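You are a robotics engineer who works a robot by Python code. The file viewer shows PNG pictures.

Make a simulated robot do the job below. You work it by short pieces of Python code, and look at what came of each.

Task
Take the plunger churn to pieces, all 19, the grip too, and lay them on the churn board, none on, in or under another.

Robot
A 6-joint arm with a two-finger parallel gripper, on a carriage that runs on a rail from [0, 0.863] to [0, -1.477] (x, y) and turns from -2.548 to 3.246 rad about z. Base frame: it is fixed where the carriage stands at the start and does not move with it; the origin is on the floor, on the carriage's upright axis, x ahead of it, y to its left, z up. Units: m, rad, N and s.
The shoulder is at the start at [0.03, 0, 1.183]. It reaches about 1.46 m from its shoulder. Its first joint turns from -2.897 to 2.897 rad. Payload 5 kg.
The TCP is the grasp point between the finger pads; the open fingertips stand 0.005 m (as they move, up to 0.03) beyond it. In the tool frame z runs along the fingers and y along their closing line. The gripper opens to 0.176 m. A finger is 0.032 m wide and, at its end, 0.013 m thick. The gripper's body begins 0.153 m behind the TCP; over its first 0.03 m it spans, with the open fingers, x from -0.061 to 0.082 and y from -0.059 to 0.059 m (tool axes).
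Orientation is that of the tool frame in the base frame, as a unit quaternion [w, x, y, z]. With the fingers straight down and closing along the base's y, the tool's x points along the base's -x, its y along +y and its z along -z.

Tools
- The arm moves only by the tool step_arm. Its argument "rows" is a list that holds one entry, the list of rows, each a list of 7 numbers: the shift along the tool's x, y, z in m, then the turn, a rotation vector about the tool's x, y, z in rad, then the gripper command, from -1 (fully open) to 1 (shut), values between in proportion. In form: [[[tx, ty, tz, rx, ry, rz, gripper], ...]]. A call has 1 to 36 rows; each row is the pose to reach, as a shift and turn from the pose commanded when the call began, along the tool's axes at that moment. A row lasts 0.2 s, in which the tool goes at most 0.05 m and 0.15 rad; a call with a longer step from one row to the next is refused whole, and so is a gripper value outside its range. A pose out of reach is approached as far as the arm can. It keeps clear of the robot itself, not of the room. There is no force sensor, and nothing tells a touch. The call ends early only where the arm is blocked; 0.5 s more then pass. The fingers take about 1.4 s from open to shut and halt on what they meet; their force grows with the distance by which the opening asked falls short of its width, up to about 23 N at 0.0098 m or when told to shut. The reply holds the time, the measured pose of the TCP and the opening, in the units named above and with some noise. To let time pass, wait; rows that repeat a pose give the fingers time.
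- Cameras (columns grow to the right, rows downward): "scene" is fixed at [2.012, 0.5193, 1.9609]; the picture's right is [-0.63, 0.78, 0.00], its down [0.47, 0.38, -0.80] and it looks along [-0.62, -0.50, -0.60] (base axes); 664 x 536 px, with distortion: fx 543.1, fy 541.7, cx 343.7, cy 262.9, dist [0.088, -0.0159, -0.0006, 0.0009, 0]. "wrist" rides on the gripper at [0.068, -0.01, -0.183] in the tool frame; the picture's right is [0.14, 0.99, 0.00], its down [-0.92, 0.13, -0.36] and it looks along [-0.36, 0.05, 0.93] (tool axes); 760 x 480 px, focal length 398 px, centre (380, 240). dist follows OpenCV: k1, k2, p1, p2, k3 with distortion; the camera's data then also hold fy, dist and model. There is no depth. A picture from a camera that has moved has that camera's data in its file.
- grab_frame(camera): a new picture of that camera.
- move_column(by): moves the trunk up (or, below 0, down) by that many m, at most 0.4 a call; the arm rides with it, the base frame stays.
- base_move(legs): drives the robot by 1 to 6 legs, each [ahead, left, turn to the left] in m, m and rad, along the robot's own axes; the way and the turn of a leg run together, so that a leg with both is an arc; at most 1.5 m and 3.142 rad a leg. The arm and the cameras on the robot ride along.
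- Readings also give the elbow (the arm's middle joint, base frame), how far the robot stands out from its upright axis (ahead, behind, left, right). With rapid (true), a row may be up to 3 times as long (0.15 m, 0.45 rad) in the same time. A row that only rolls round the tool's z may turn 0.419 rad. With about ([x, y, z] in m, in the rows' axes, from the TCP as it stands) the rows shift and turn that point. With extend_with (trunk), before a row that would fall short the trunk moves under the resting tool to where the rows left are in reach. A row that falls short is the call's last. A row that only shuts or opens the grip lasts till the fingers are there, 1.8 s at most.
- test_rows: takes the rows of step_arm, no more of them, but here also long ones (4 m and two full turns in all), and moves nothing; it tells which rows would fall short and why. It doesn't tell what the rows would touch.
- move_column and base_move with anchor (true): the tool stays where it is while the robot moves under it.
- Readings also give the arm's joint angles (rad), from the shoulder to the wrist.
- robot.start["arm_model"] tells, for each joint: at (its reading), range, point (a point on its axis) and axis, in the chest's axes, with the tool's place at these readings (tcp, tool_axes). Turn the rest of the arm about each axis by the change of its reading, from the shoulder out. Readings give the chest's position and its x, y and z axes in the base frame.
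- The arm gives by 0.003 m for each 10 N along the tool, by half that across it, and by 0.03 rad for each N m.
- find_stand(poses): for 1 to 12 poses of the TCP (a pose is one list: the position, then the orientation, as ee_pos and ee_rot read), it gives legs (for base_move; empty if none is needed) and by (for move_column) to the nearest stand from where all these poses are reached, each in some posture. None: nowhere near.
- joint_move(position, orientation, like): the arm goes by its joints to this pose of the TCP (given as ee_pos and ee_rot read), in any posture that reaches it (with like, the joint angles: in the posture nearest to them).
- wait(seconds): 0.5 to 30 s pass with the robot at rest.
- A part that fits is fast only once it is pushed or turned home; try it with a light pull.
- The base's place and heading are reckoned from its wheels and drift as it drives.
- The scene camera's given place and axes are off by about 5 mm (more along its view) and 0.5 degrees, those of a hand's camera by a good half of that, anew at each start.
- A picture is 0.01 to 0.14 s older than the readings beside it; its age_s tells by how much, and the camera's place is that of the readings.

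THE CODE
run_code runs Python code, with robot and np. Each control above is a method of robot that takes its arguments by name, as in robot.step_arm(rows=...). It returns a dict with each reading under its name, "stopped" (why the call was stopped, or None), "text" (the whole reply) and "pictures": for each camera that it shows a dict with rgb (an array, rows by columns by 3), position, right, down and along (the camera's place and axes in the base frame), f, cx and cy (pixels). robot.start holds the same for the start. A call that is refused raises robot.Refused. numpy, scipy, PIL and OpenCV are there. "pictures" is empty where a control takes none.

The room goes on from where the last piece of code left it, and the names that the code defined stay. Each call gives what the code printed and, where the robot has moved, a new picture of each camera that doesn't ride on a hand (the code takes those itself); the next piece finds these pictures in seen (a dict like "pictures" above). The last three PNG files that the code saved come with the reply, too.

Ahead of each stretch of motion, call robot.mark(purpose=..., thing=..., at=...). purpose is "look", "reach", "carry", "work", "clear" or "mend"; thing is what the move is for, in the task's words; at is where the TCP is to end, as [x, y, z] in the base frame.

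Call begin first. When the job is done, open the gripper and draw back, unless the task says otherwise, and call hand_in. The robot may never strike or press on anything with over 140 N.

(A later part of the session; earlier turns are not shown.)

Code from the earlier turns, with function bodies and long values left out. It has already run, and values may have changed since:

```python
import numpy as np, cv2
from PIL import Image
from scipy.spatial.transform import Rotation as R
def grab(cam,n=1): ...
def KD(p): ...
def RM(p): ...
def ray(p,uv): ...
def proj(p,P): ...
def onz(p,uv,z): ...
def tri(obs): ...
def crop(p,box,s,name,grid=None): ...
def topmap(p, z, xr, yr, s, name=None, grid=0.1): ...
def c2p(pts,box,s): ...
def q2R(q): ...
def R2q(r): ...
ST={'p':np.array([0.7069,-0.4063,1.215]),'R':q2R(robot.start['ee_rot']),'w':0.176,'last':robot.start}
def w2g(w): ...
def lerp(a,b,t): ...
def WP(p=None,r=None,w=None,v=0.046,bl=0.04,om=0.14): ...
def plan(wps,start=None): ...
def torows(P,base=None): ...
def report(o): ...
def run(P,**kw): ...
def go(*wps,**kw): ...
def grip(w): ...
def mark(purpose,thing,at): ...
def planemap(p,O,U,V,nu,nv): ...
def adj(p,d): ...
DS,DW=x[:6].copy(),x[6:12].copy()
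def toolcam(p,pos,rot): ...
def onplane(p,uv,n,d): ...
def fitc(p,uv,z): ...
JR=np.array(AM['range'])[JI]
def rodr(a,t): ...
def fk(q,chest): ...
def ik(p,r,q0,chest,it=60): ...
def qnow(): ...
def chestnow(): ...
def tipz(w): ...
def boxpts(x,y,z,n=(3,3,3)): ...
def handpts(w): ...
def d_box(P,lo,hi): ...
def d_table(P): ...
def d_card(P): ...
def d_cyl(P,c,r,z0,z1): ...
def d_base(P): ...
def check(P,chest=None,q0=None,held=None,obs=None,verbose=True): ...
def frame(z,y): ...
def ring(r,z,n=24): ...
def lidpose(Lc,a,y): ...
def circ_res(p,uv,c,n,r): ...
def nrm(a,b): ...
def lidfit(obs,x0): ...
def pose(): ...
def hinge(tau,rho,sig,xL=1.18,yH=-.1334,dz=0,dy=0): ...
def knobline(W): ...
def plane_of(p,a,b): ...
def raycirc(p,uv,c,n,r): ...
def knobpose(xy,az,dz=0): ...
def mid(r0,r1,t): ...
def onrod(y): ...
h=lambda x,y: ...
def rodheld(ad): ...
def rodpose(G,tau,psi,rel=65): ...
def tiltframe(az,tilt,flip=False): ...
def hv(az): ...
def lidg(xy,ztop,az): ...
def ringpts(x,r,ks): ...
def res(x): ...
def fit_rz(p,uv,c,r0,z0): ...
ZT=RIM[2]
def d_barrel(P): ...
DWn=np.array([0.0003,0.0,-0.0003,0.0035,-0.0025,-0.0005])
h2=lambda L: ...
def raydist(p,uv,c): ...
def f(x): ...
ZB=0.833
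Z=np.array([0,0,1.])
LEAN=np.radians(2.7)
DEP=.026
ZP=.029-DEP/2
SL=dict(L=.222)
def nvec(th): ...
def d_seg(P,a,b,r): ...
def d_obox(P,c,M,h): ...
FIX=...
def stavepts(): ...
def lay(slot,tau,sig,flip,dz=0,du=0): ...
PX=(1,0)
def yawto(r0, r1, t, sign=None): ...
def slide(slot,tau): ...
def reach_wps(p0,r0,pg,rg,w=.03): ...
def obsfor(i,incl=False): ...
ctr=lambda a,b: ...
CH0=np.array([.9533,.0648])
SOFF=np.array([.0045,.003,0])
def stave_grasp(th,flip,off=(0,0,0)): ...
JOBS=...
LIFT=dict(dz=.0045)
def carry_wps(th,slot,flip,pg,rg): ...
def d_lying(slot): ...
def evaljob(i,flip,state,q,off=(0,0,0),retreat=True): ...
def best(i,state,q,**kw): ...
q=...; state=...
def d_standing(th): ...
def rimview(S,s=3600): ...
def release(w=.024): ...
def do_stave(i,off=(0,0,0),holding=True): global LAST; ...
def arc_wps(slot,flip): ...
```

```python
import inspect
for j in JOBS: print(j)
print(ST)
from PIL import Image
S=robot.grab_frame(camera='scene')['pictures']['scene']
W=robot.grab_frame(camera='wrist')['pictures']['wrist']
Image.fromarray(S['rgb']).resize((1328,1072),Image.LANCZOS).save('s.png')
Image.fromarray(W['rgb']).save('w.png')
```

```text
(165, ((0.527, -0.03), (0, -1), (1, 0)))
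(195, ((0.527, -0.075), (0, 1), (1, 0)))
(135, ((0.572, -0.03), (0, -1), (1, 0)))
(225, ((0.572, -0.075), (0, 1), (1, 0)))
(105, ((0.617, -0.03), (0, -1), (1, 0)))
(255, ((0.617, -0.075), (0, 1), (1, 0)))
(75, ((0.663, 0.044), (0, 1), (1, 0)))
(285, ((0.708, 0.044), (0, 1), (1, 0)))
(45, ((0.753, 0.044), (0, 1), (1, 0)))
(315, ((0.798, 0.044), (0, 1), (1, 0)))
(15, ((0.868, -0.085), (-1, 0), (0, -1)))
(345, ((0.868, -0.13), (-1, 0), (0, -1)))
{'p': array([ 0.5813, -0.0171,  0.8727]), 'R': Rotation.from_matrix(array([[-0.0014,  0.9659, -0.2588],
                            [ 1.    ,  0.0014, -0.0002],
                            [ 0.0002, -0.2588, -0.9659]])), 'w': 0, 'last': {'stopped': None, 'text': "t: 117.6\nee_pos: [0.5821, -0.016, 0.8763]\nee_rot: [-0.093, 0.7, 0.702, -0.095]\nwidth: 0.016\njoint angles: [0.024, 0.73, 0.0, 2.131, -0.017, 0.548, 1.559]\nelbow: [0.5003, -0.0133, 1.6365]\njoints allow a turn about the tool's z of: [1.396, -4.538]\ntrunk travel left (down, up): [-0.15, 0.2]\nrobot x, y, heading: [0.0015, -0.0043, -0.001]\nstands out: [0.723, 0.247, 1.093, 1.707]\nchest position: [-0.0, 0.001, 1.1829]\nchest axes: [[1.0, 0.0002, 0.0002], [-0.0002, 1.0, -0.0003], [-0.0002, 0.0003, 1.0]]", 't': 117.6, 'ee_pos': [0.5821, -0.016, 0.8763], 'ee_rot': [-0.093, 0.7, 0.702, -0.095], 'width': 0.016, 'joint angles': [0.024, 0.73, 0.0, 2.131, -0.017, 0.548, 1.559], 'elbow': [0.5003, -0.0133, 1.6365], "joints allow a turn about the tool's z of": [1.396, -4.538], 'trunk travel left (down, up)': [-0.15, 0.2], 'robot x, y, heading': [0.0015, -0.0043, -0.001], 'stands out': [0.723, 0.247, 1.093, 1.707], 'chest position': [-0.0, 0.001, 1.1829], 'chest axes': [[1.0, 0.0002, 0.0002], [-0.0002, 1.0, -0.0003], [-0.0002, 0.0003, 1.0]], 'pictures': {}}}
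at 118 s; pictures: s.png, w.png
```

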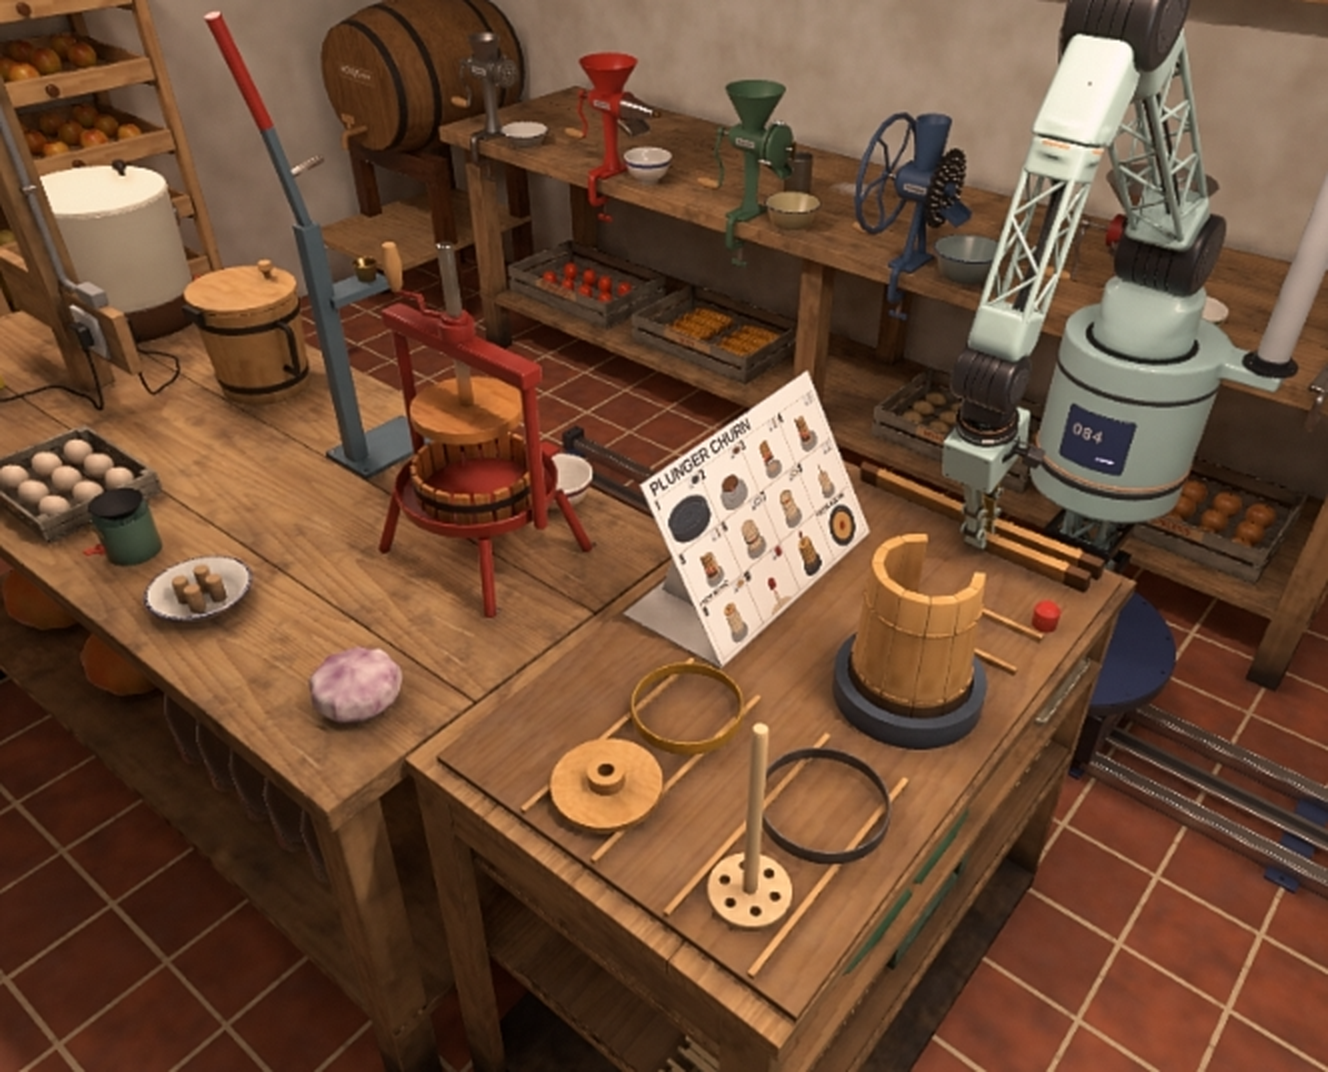

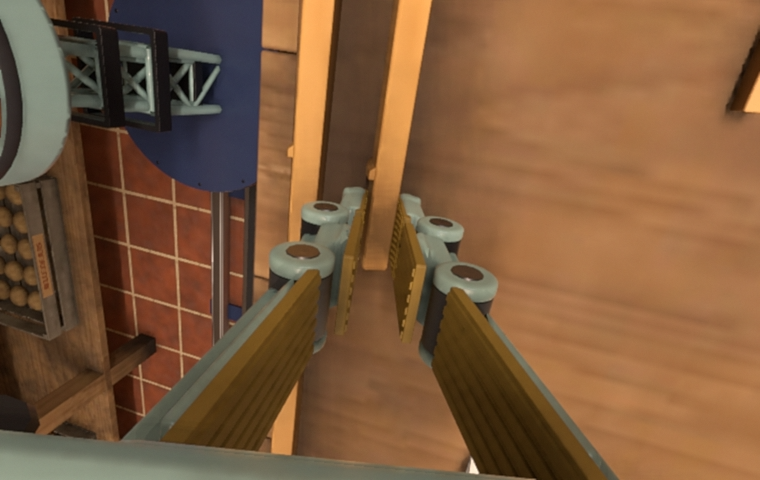

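```python
def arc_wps(slot,flip):
    lift=.0085
    S=[(34,32,.003,.022),(42,29,0,.03),(52,24,0,.035),(64,17,.3,.035),(76,9,.7,.03),(85,3,1,.02),(90.3,0,1,.012)]
    return [WP(*lay(slot,t,s,flip,dz=(dz if t<40 else dz*lift),du=slide(slot,t)),v=v,bl=.012) for t,s,dz,v in S]
do_stave(3)
```

```text
225 {'flip': -1, 'n': (15, 22), 'lim': array([1.79, 0.49]), 'q5': 0.55, 'dq': 0.26, 'e': 0.0, 'close': {'r:fing-S255': (0.006, 13), 'c:fing-table': (0.009, 21), 'c:fing-S255': (-0.001, 0), 'h:held-table': (0.006, 9)}}
t 118.7 pos [0.5815, -0.0161, 0.8751] err [ 0.0002  0.001  -0.0002] roterr [ 0.0016 -0.005   0.0013] w 0.0242 q [0.026, 0.73, 0.0, 2.136, -0.012, 0.534, 1.552] trunk [-0.15, 0.2] stopped None
t 122.2 pos [0.9079, 0.0201, 1.0685] err [ 0.0001  0.0016 -0.0001] roterr [-0.0032  0.0037  0.0015] w 0.0298 q [-0.035, 0.75, 0.0, 1.414, -0.04, 1.014, 0.831] trunk [-0.15, 0.2] stopped None
t 122.9 pos [0.9078, 0.02, 1.0685] err [-0.      0.0015 -0.0001] roterr [-0.0032  0.0038  0.0052] w 0.0158 q [-0.035, 0.75, 0.0, 1.415, -0.04, 1.012, 0.831] trunk [-0.15, 0.2] stopped None
t 127.7 pos [0.5822, -0.087, 0.8772] err [0.0009 0.0009 0.002 ] roterr [-0.0021  0.0092 -0.0055] w 0.0159 q [0.134, 0.733, 0.0, 2.117, -0.07, 0.559, 1.504] trunk [-0.15, 0.2] stopped None
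at 128 s; pictures: scene, w.png, a.png
```

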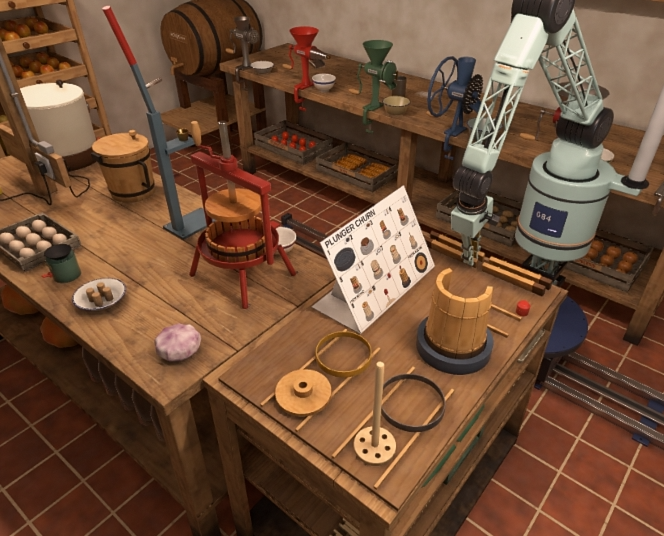

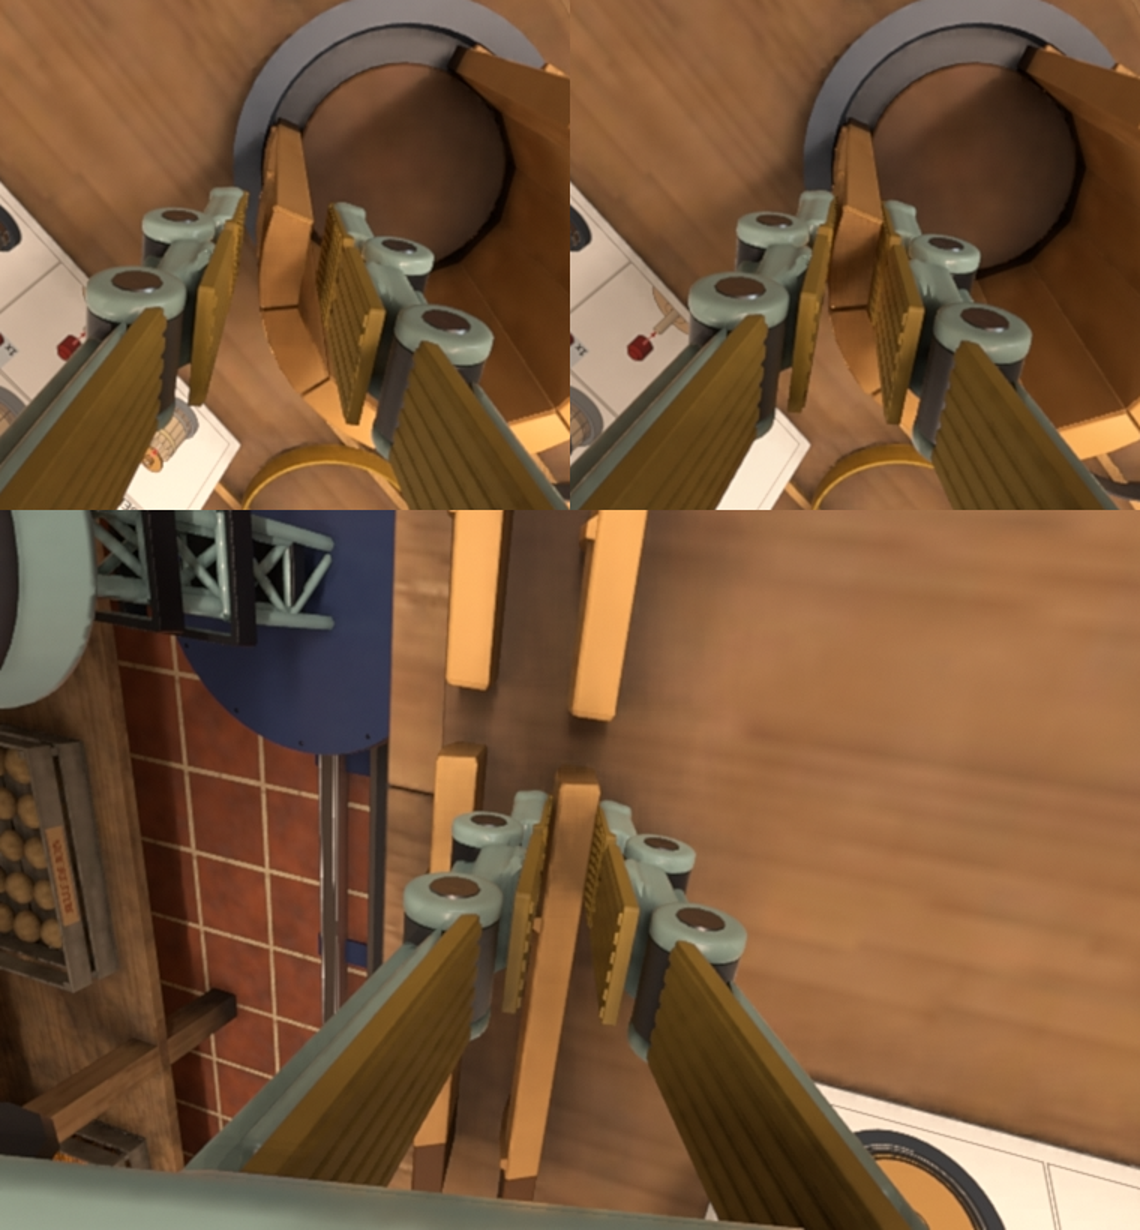

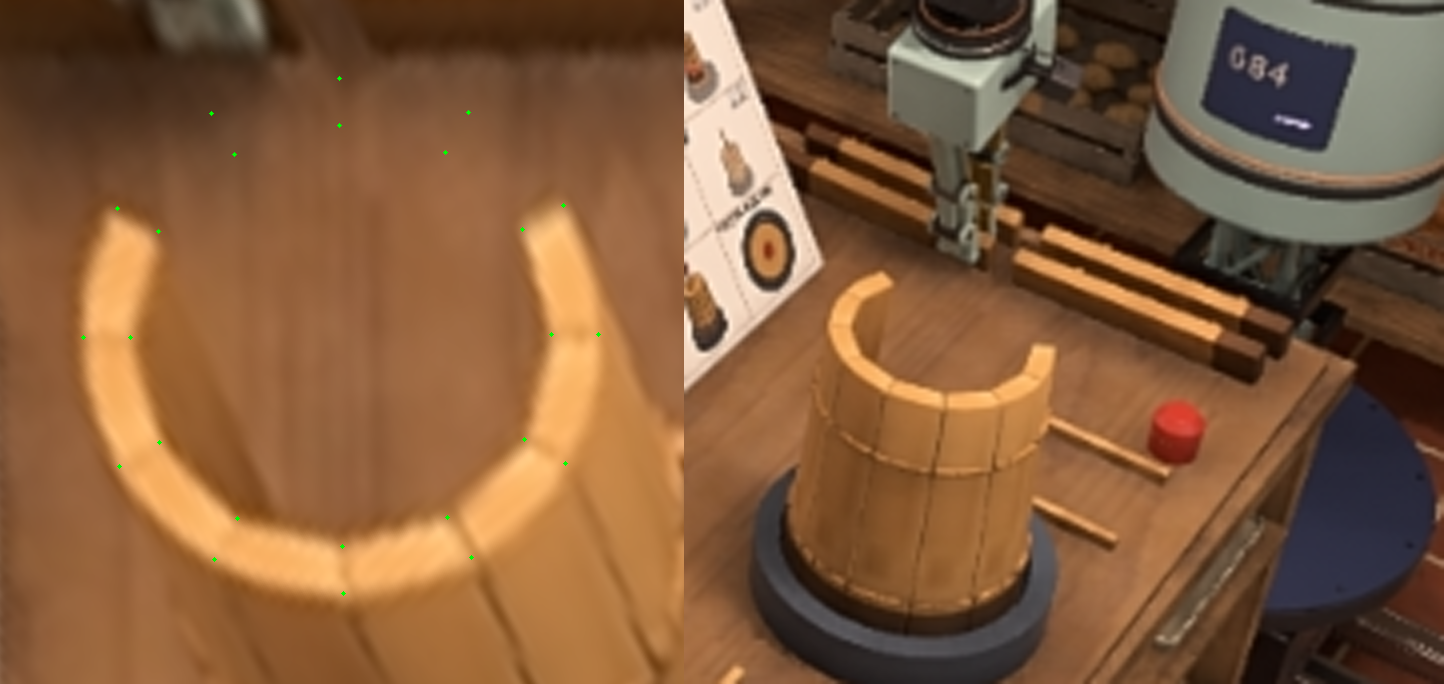

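```python
do_stave(4)
```

```text
105 {'flip': 1, 'n': (19, 23), 'lim': array([1.98, 0.52]), 'q5': 0.56, 'dq': 0.3, 'e': 0.0, 'close': {'r:fing-S75': (0.006, 17), 'c:fing-table': (0.009, 22), 'c:fing-S75': (-0.001, 0), 'h:held-table': (0.004, 10)}}
t 128.4 pos [0.5814, -0.0877, 0.875] err [ 0.0001  0.0002 -0.0002] roterr [ 0.004   0.0006 -0.002 ] w 0.0242 q [0.138, 0.735, 0.0, 2.122, -0.063, 0.545, 1.492] trunk [-0.15, 0.2] stopped None
t 132.7 pos [0.9361, 0.1278, 1.0682] err [ 0.0001  0.0005 -0.0004] roterr [-0.0015  0.0056 -0.0036] w 0.0295 q [-0.124, 0.792, 0.0, 1.326, 0.052, 1.035, -0.171] trunk [-0.15, 0.2] stopped None
t 133.4 pos [0.9361, 0.1279, 1.0684] err [ 0.0001  0.0006 -0.0002] roterr [ 0.0008  0.0039 -0.0036] w 0.0155 q [-0.124, 0.792, 0.0, 1.328, 0.054, 1.033, -0.171] trunk [-0.15, 0.2] stopped None
t 138.3 pos [0.627, -0.0171, 0.8774] err [ 0.0007 -0.      0.0022] roterr [ 0.0044 -0.0022  0.0009] w 0.0161 q [0.028, 0.757, 0.0, 2.032, -0.003, 0.614, -1.597] trunk [-0.15, 0.2] stopped None
at 138 s; pictures: scene, w.png, a.png
```

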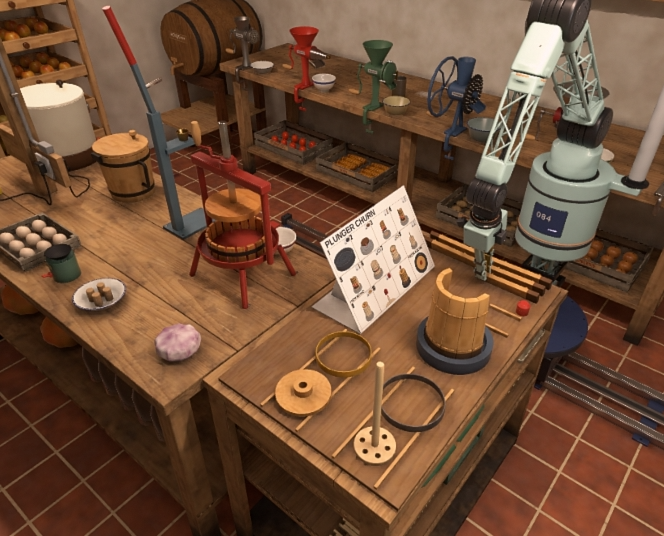

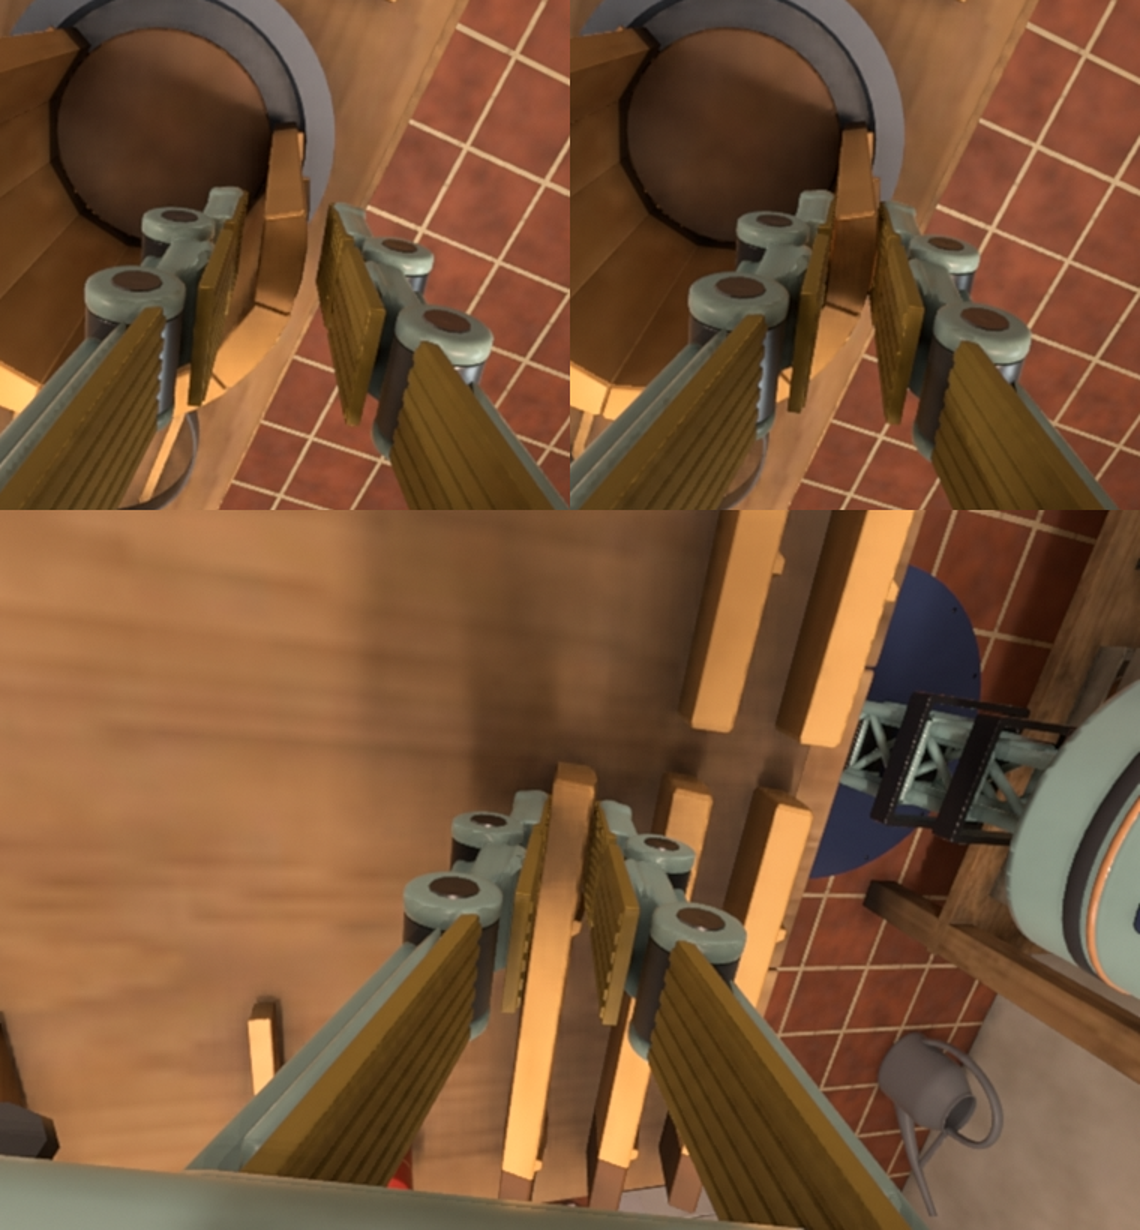

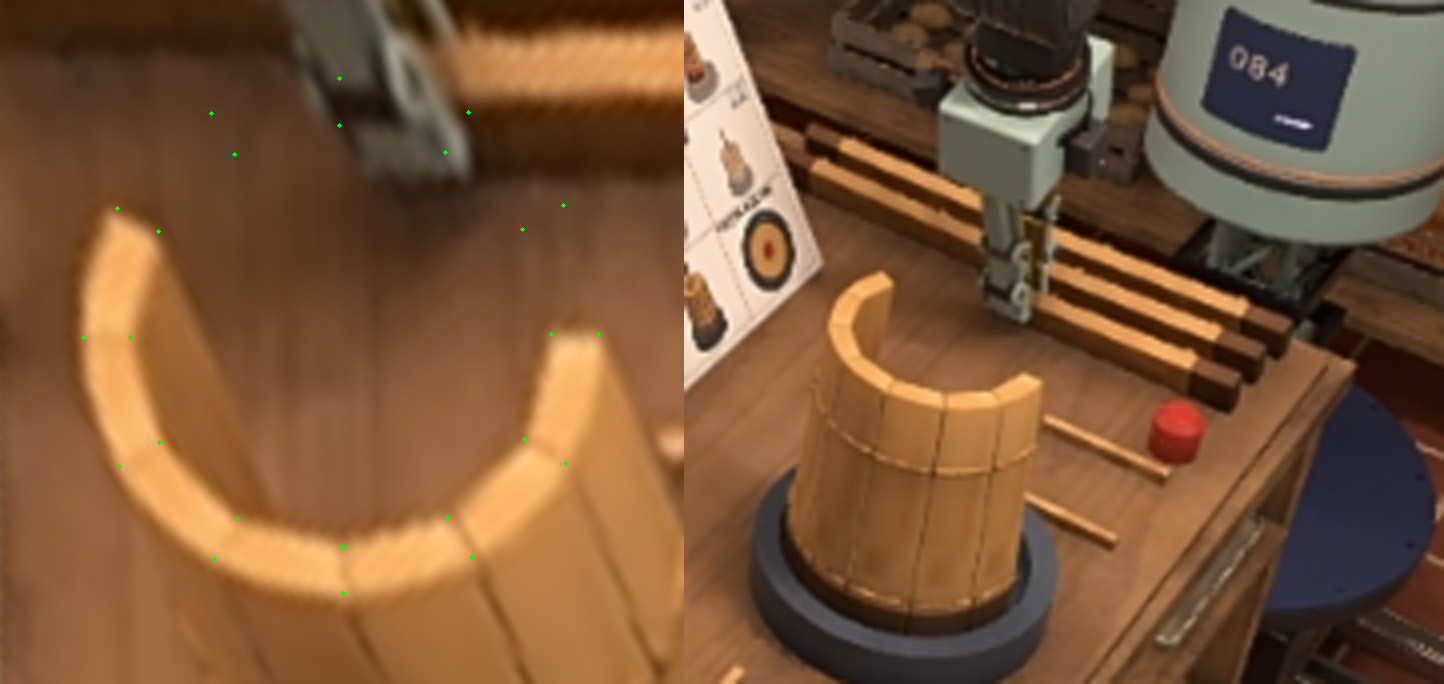

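```python
print(FIX)
for fl in (1,-1):
    r=evaljob(5,fl,(ST['p'],ST['R'],.024),qnow())
    print({k:v for k,v in r.items() if k in('flip','n','lim','q5','dq','e','close')})
```

```text
{'table': <function d_table at 0x7fcf10fe8f40>, 'card': <function d_card at 0x7fcf10fe8ea0>, 'base': <function <lambda> at 0x7fcf10fa82c0>, 'rod': <function <lambda> at 0x7fcf10d28f40>, 'hoopU': <function <lambda> at 0x7fcf10feb9c0>, 'hoopL': <function <lambda> at 0x7fcf10fa8a40>, 'knob': <function <lambda> at 0x7fcf10fa8400>, 'sl': <function <lambda> at 0x7fcf10fabd80>}
{'flip': 1, 'n': (16, 23), 'lim': array([1.86, 0.16]), 'q5': 0.6, 'dq': 0.27, 'e': 0.0, 'close': {'r:fing-S285': (0.006, 14), 'c:fing-table': (0.009, 22), 'c:fing-S285': (-0.001, 0), 'h:held-table': (0.006, 10)}}
{'flip': -1, 'n': (19, 23), 'lim': array([1.86, 0.57]), 'q5': 0.6, 'dq': 0.27, 'e': 0.0, 'close': {'r:fing-S285': (0.006, 17), 'c:fing-table': (0.009, 22), 'c:fing-S285': (-0.001, 0), 'h:held-table': (0.006, 10)}}
at 138 s; pictures: none, as the robot has not moved
```

```python
do_stave(5)
```

```text
255 {'flip': 1, 'n': (16, 23), 'lim': array([1.86, 0.16]), 'q5': 0.6, 'dq': 0.27, 'e': 0.0, 'close': {'r:fing-S285': (0.006, 14), 'c:fing-table': (0.009, 22), 'c:fing-S285': (-0.001, 0), 'h:held-table': (0.006, 10)}}
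t 139.2 pos [0.6261, -0.0165, 0.8746] err [-0.0002  0.0006 -0.0006] roterr [ 0.0002 -0.0036  0.0014] w 0.0237 q [0.024, 0.759, 0.0, 2.035, -0.009, 0.606, -1.59] trunk [-0.15, 0.2] stopped None
t 142.9 pos [0.938, 0.0038, 1.0666] err [ 0.001   0.0018 -0.002 ] roterr [-0.003   0.0025  0.0004] w 0.0299 q [-0.021, 0.782, 0.0, 1.349, -0.054, 1.025, -2.84] trunk [-0.15, 0.2] stopped None
t 143.6 pos [0.938, 0.0038, 1.067] err [ 0.001   0.0018 -0.0016] roterr [-0.0032  0.0005  0.0004] w 0.0161 q [-0.021, 0.78, 0.0, 1.351, -0.054, 1.023, -2.84] trunk [-0.15, 0.2] stopped None
t 148.7 pos [0.6268, -0.0886, 0.8771] err [ 0.0005 -0.0007  0.0019] roterr [-0.0072  0.0034 -0.0005] w 0.0161 q [0.124, 0.763, 0.0, 2.018, -0.066, 0.625, -1.634] trunk [-0.15, 0.2] stopped None
at 149 s; pictures: scene, w.png, a.png
```

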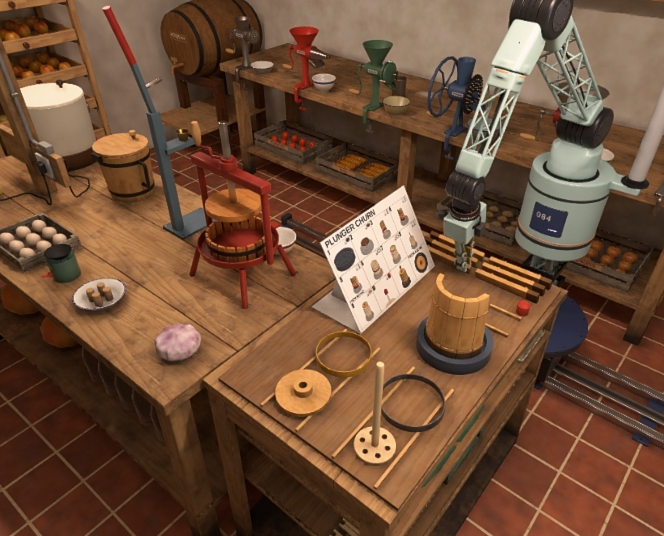

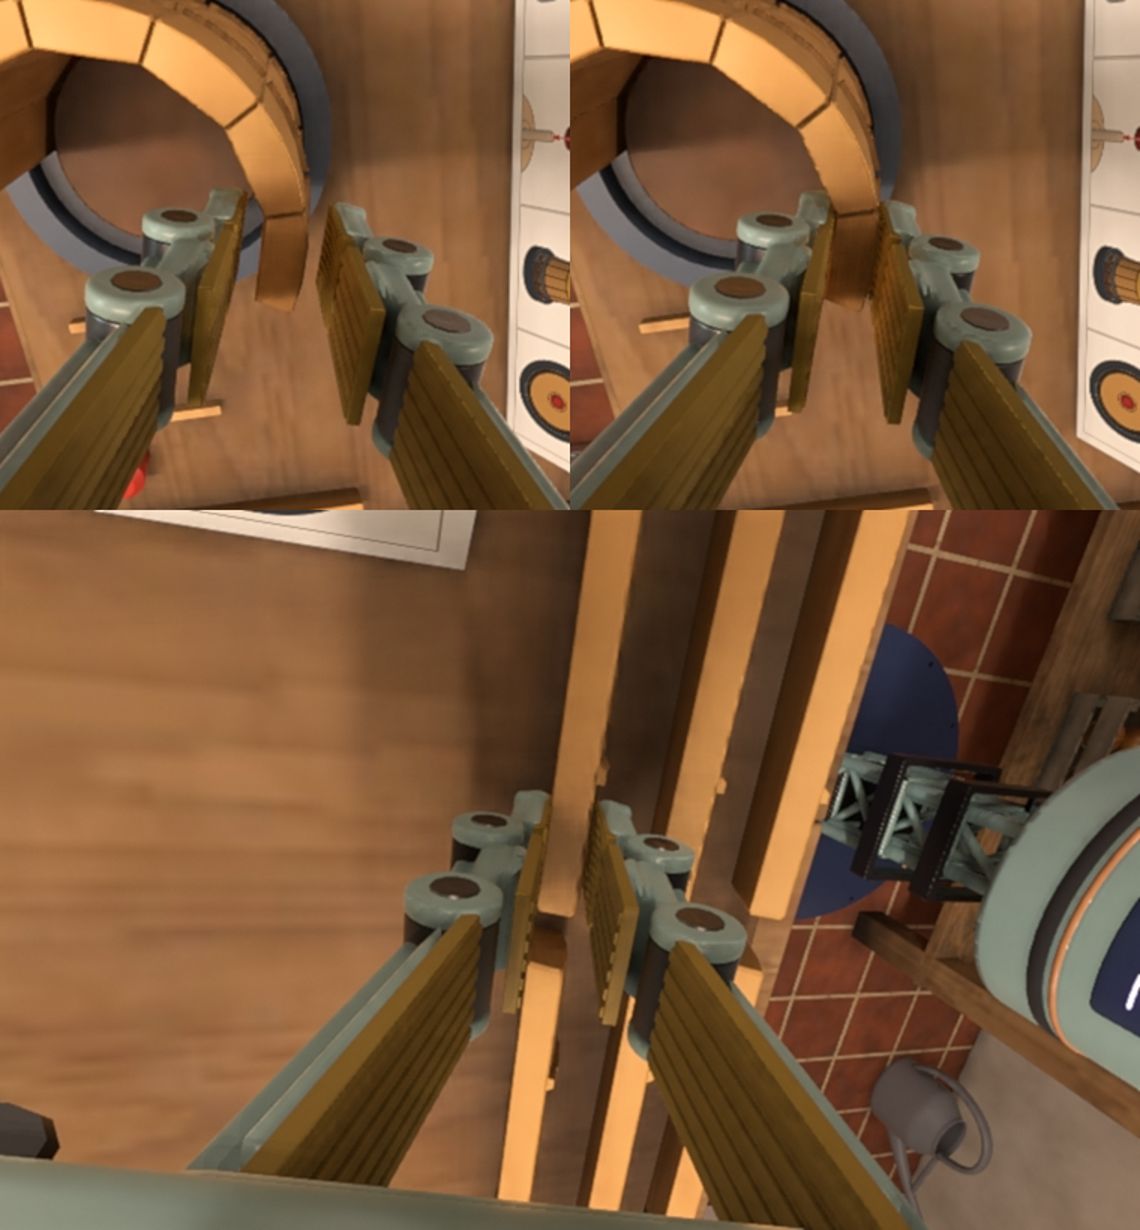

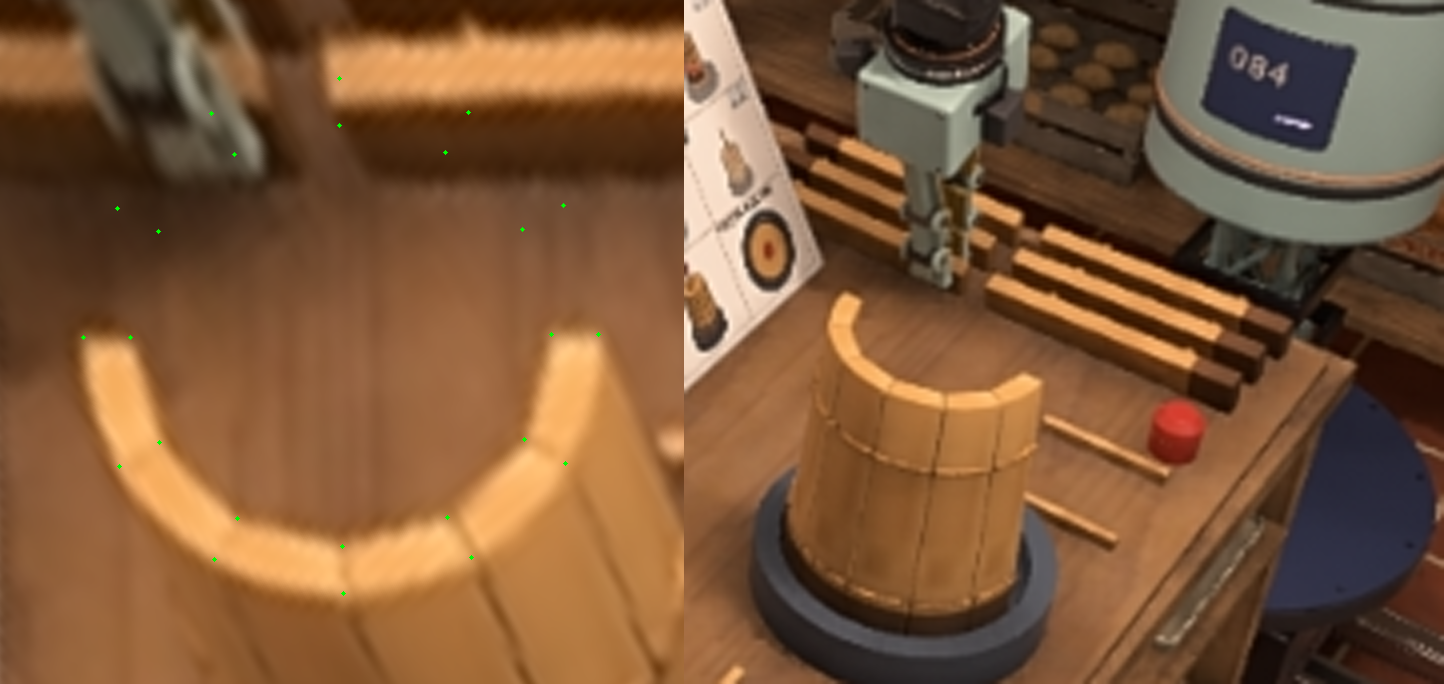

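```python
print(SL, DEP, ZP, ZB)
Wc=adj(LAST['Wc'],DWn)
for z in (.831,.835,.84):
    print(z,'card corner',onz(Wc,(310,39.5),z).round(4),'card edge',onz(Wc,(64,0.5),z).round(4))
# ends of the lying staves seen in this picture (upper edges)
for nm,px in dict(s255top=(371,271),s105top=(363,302),s195top=(511,272)).items(): print(nm,onz(Wc,px,ZB+.036).round(4))
Wa=adj(LAST['Wa'],DWn)
crop(LAST['Wa'],(180,0,700,480),2.4,'w.png',20)
for fl in (1,-1):
    r=evaljob(6,fl,(ST['p'],ST['R'],.024),qnow())
    print({k:v for k,v in r.items() if k in('flip','n','lim','q5','dq','e','close')})
```

```text
{'L': 0.213} 0.026 0.016 0.833
0.831 card corner [[ 0.6602 -0.1716  0.831 ]] card edge [[ 0.7632 -0.17    0.831 ]]
0.835 card corner [[ 0.6606 -0.1713  0.835 ]] card edge [[ 0.7617 -0.1697  0.835 ]]
0.84 card corner [[ 0.6611 -0.1709  0.84  ]] card edge [[ 0.7599 -0.1694  0.84  ]]
s255top [[ 0.6236 -0.0625  0.869 ]]
s105top [[ 0.6257 -0.0434  0.869 ]]
s195top [[ 0.5358 -0.0623  0.869 ]]
{'flip': 1, 'n': (19, 26), 'lim': array([2.07, 1.35]), 'q5': 0.62, 'dq': 0.2, 'e': 0.0, 'close': {'r:fing-S45': (0.006, 17), 'c:fing-table': (0.009, 25), 'c:fing-S45': (-0.001, 0)}}
{'flip': -1, 'n': (16, 26), 'lim': array([ 2.07, -1.68]), 'q5': 0.62, 'dq': 0.2, 'e': 0.0, 'close': {'r:fing-S45': (0.006, 14), 'c:fing-table': (0.009, 25), 'c:fing-S45': (-0.001, 0)}}
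at 149 s; pictures: w.png
```

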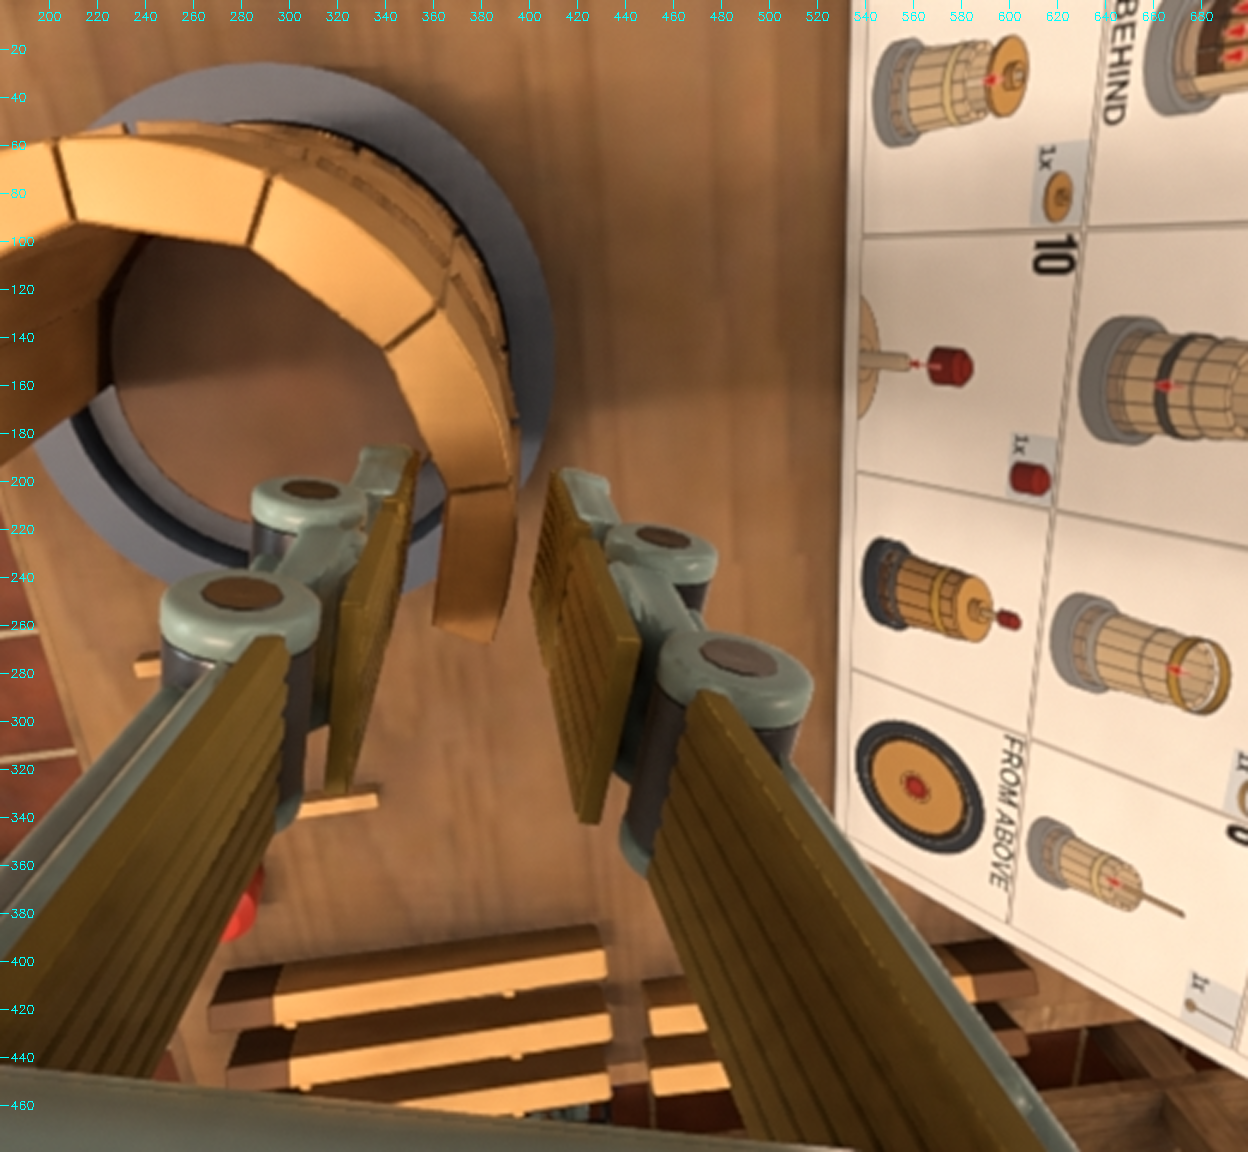

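```python
for nm,px in dict(foot=(268,415),top=(432,402),foot2=(619,408)).items(): print(nm,onz(Wa,px,ZB+.038).round(4))
print('slat end',onz(Wa,(337,333),ZB+.012).round(4))
do_stave(6)
```

```text
foot [[0.6422 0.164  0.871 ]]
top [[ 0.6301 -0.0381  0.871 ]]
foot2 [[ 0.5809 -0.2782  0.871 ]]
slat end [[0.7302 0.0665 0.845 ]]
75 {'flip': 1, 'n': (19, 26), 'lim': array([2.07, 1.35]), 'q5': 0.62, 'dq': 0.2, 'e': 0.0, 'close': {'r:fing-S45': (0.006, 17), 'c:fing-table': (0.009, 25), 'c:fing-S45': (-0.001, 0)}}
t 149.3 pos [0.6264, -0.0874, 0.8759] err [0.0001 0.0005 0.0007] roterr [-0.0012  0.0006  0.0015] w 0.0242 q [0.127, 0.763, 0.0, 2.021, -0.059, 0.618, -1.642] trunk [-0.15, 0.2] stopped None
t 153.6 pos [0.9714, 0.127, 1.068] err [ 0.0018 -0.0006 -0.0006] roterr [-0.0005  0.002   0.0024] w 0.0301 q [-0.12, 0.833, 0.0, 1.239, 0.051, 1.056, 0.346] trunk [-0.15, 0.2] stopped None
t 154.3 pos [0.9704, 0.1276, 1.0686] err [ 0.0008 -0.      0.    ] roterr [-0.0005  0.002   0.0024] w 0.0159 q [-0.12, 0.833, 0.0, 1.241, 0.051, 1.054, 0.346] trunk [-0.15, 0.2] stopped None
t 159.8 pos [0.6731, 0.0324, 0.8768] err [0.0008 0.0013 0.0016] roterr [-0.007   0.0064  0.0009] w 0.0159 q [-0.047, 0.794, 0.0, 1.916, 0.005, 0.702, -1.527] trunk [-0.15, 0.2] stopped None
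at 160 s; pictures: scene, w.png, a.png
```

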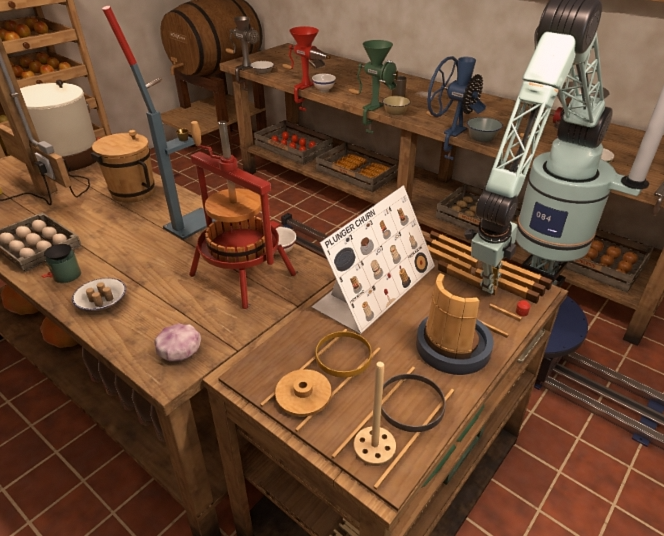

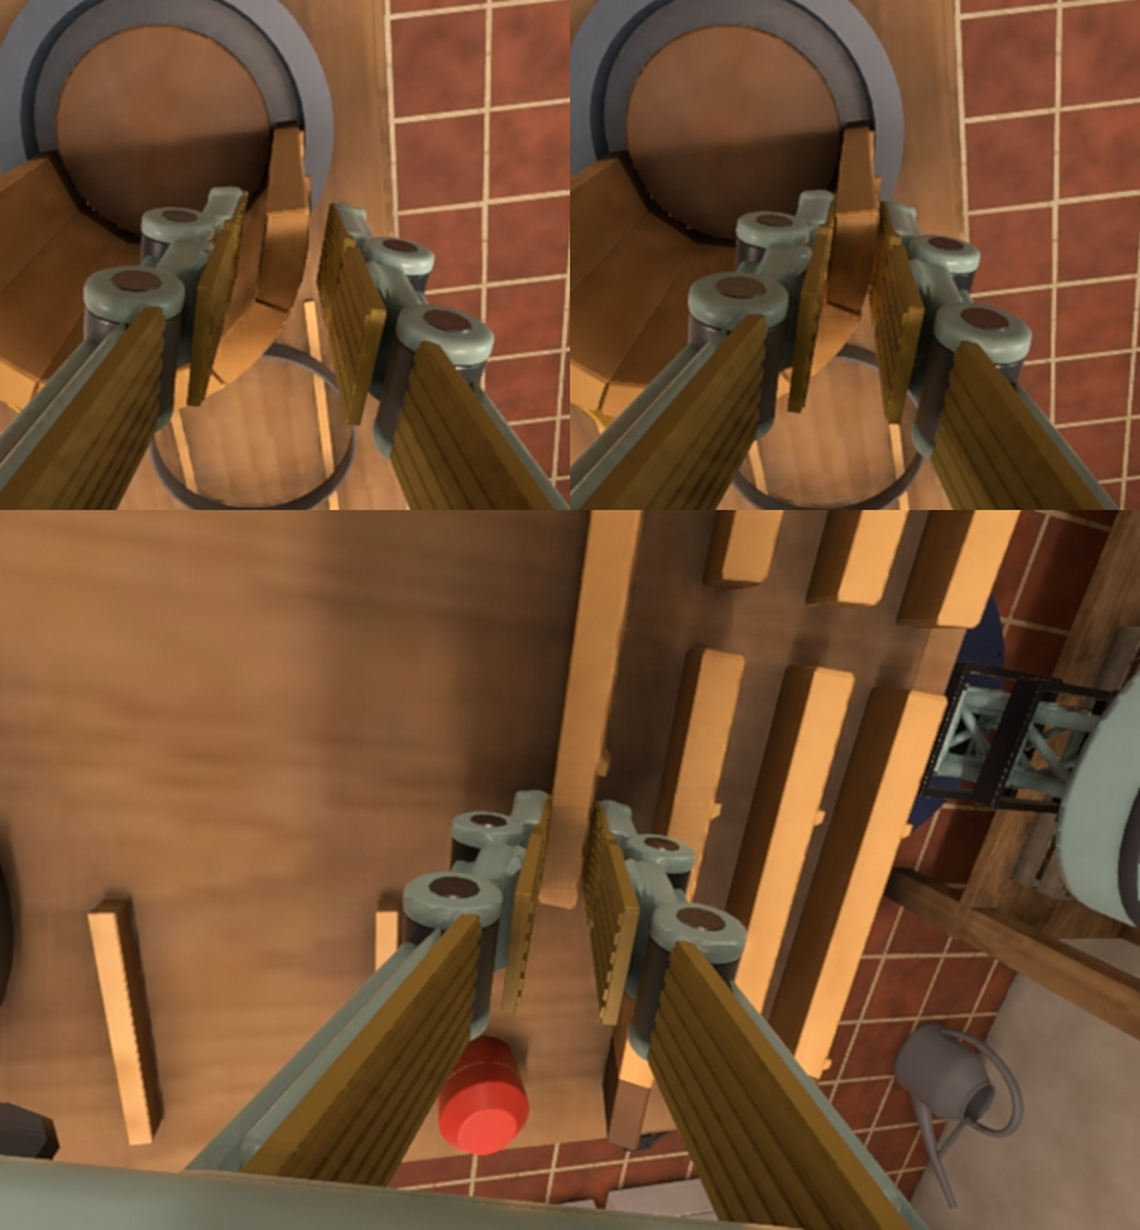

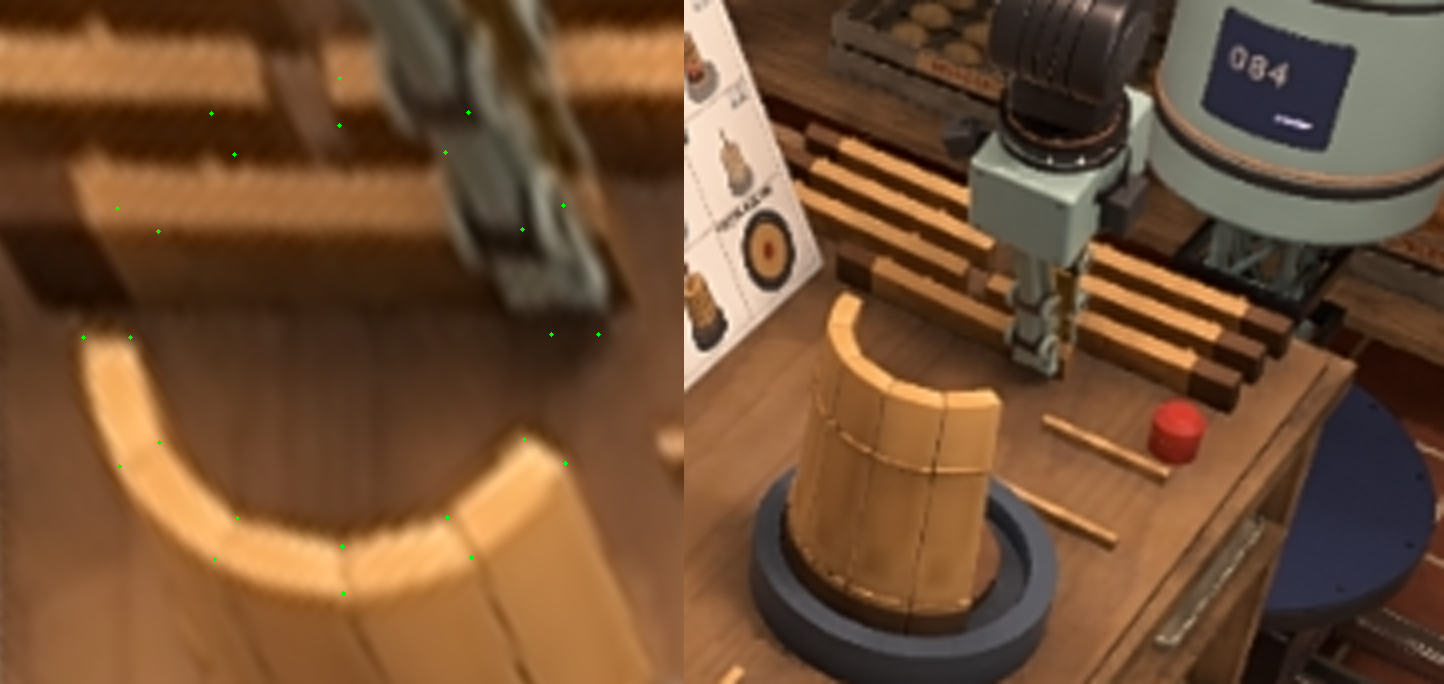

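```python
Wc=adj(LAST['Wc'],DWn)
print('top end',onz(Wc,(371,264),ZB+.036).round(4),'slat1',onz(Wc,(259,267),ZB+.012).round(4),'slat2',onz(Wc,(69,268),ZB+.012).round(4),onz(Wc,(94,421),ZB+.012).round(4))
W75=LAST['Wa']
for fl in (1,-1):
    r=evaljob(7,fl,(ST['p'],ST['R'],.024),qnow())
    print({k:v for k,v in r.items() if k in('flip','n','lim','q5','dq','e','close')})
```

```text
top end [[0.6714 0.053  0.869 ]] slat1 [[0.7279 0.0668 0.845 ]] slat2 [[0.8167 0.0678 0.845 ]] [[0.8162 0.1657 0.845 ]]
{'flip': 1, 'n': (19, 26), 'lim': array([ 2.1 , -0.37]), 'q5': 0.7, 'dq': 0.24, 'e': 0.0, 'close': {'r:fing-S315': (0.006, 17), 'c:fing-table': (0.009, 25), 'c:fing-S315': (-0.001, 0)}}
{'flip': -1, 'n': (16, 26), 'lim': array([2.1 , 0.63]), 'q5': 0.7, 'dq': 0.24, 'e': 0.0, 'close': {'r:fing-S315': (0.006, 14), 'c:fing-table': (0.009, 25), 'c:fing-S315': (-0.001, 0)}}
at 160 s; pictures: none, as the robot has not moved
```

```python
do_stave(7)
```

```text
285 {'flip': -1, 'n': (16, 26), 'lim': array([2.1 , 0.63]), 'q5': 0.7, 'dq': 0.24, 'e': 0.0, 'close': {'r:fing-S315': (0.006, 14), 'c:fing-table': (0.009, 25), 'c:fing-S315': (-0.001, 0)}}
t 160.4 pos [0.6737, 0.0328, 0.8739] err [ 0.0014  0.0017 -0.0013] roterr [-0.0012  0.0006  0.0015] w 0.0241 q [-0.044, 0.792, 0.0, 1.925, 0.016, 0.684, -1.539] trunk [-0.15, 0.2] stopped None
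t 164.1 pos [0.9715, 0.0026, 1.0683] err [ 0.0009  0.0003 -0.0003] roterr [-0.0019  0.0042  0.0024] w 0.0297 q [-0.021, 0.822, 0.0, 1.262, -0.054, 1.051, -0.225] trunk [-0.15, 0.2] stopped None
t 164.8 pos [0.9715, 0.0026, 1.0681] err [ 0.0009  0.0003 -0.0005] roterr [-0.0019  0.0042  0.0024] w 0.0163 q [-0.021, 0.822, 0.0, 1.264, -0.054, 1.049, -0.225] trunk [-0.15, 0.2] stopped None
t 170.4 pos [0.7175, 0.0317, 0.8764] err [0.0002 0.0006 0.0012] roterr [-0.0086  0.002  -0.0003] w 0.0163 q [-0.045, 0.829, 0.0, 1.812, 0.005, 0.764, 1.614] trunk [-0.15, 0.2] stopped None
at 170 s; pictures: scene, w.png, a.png
```

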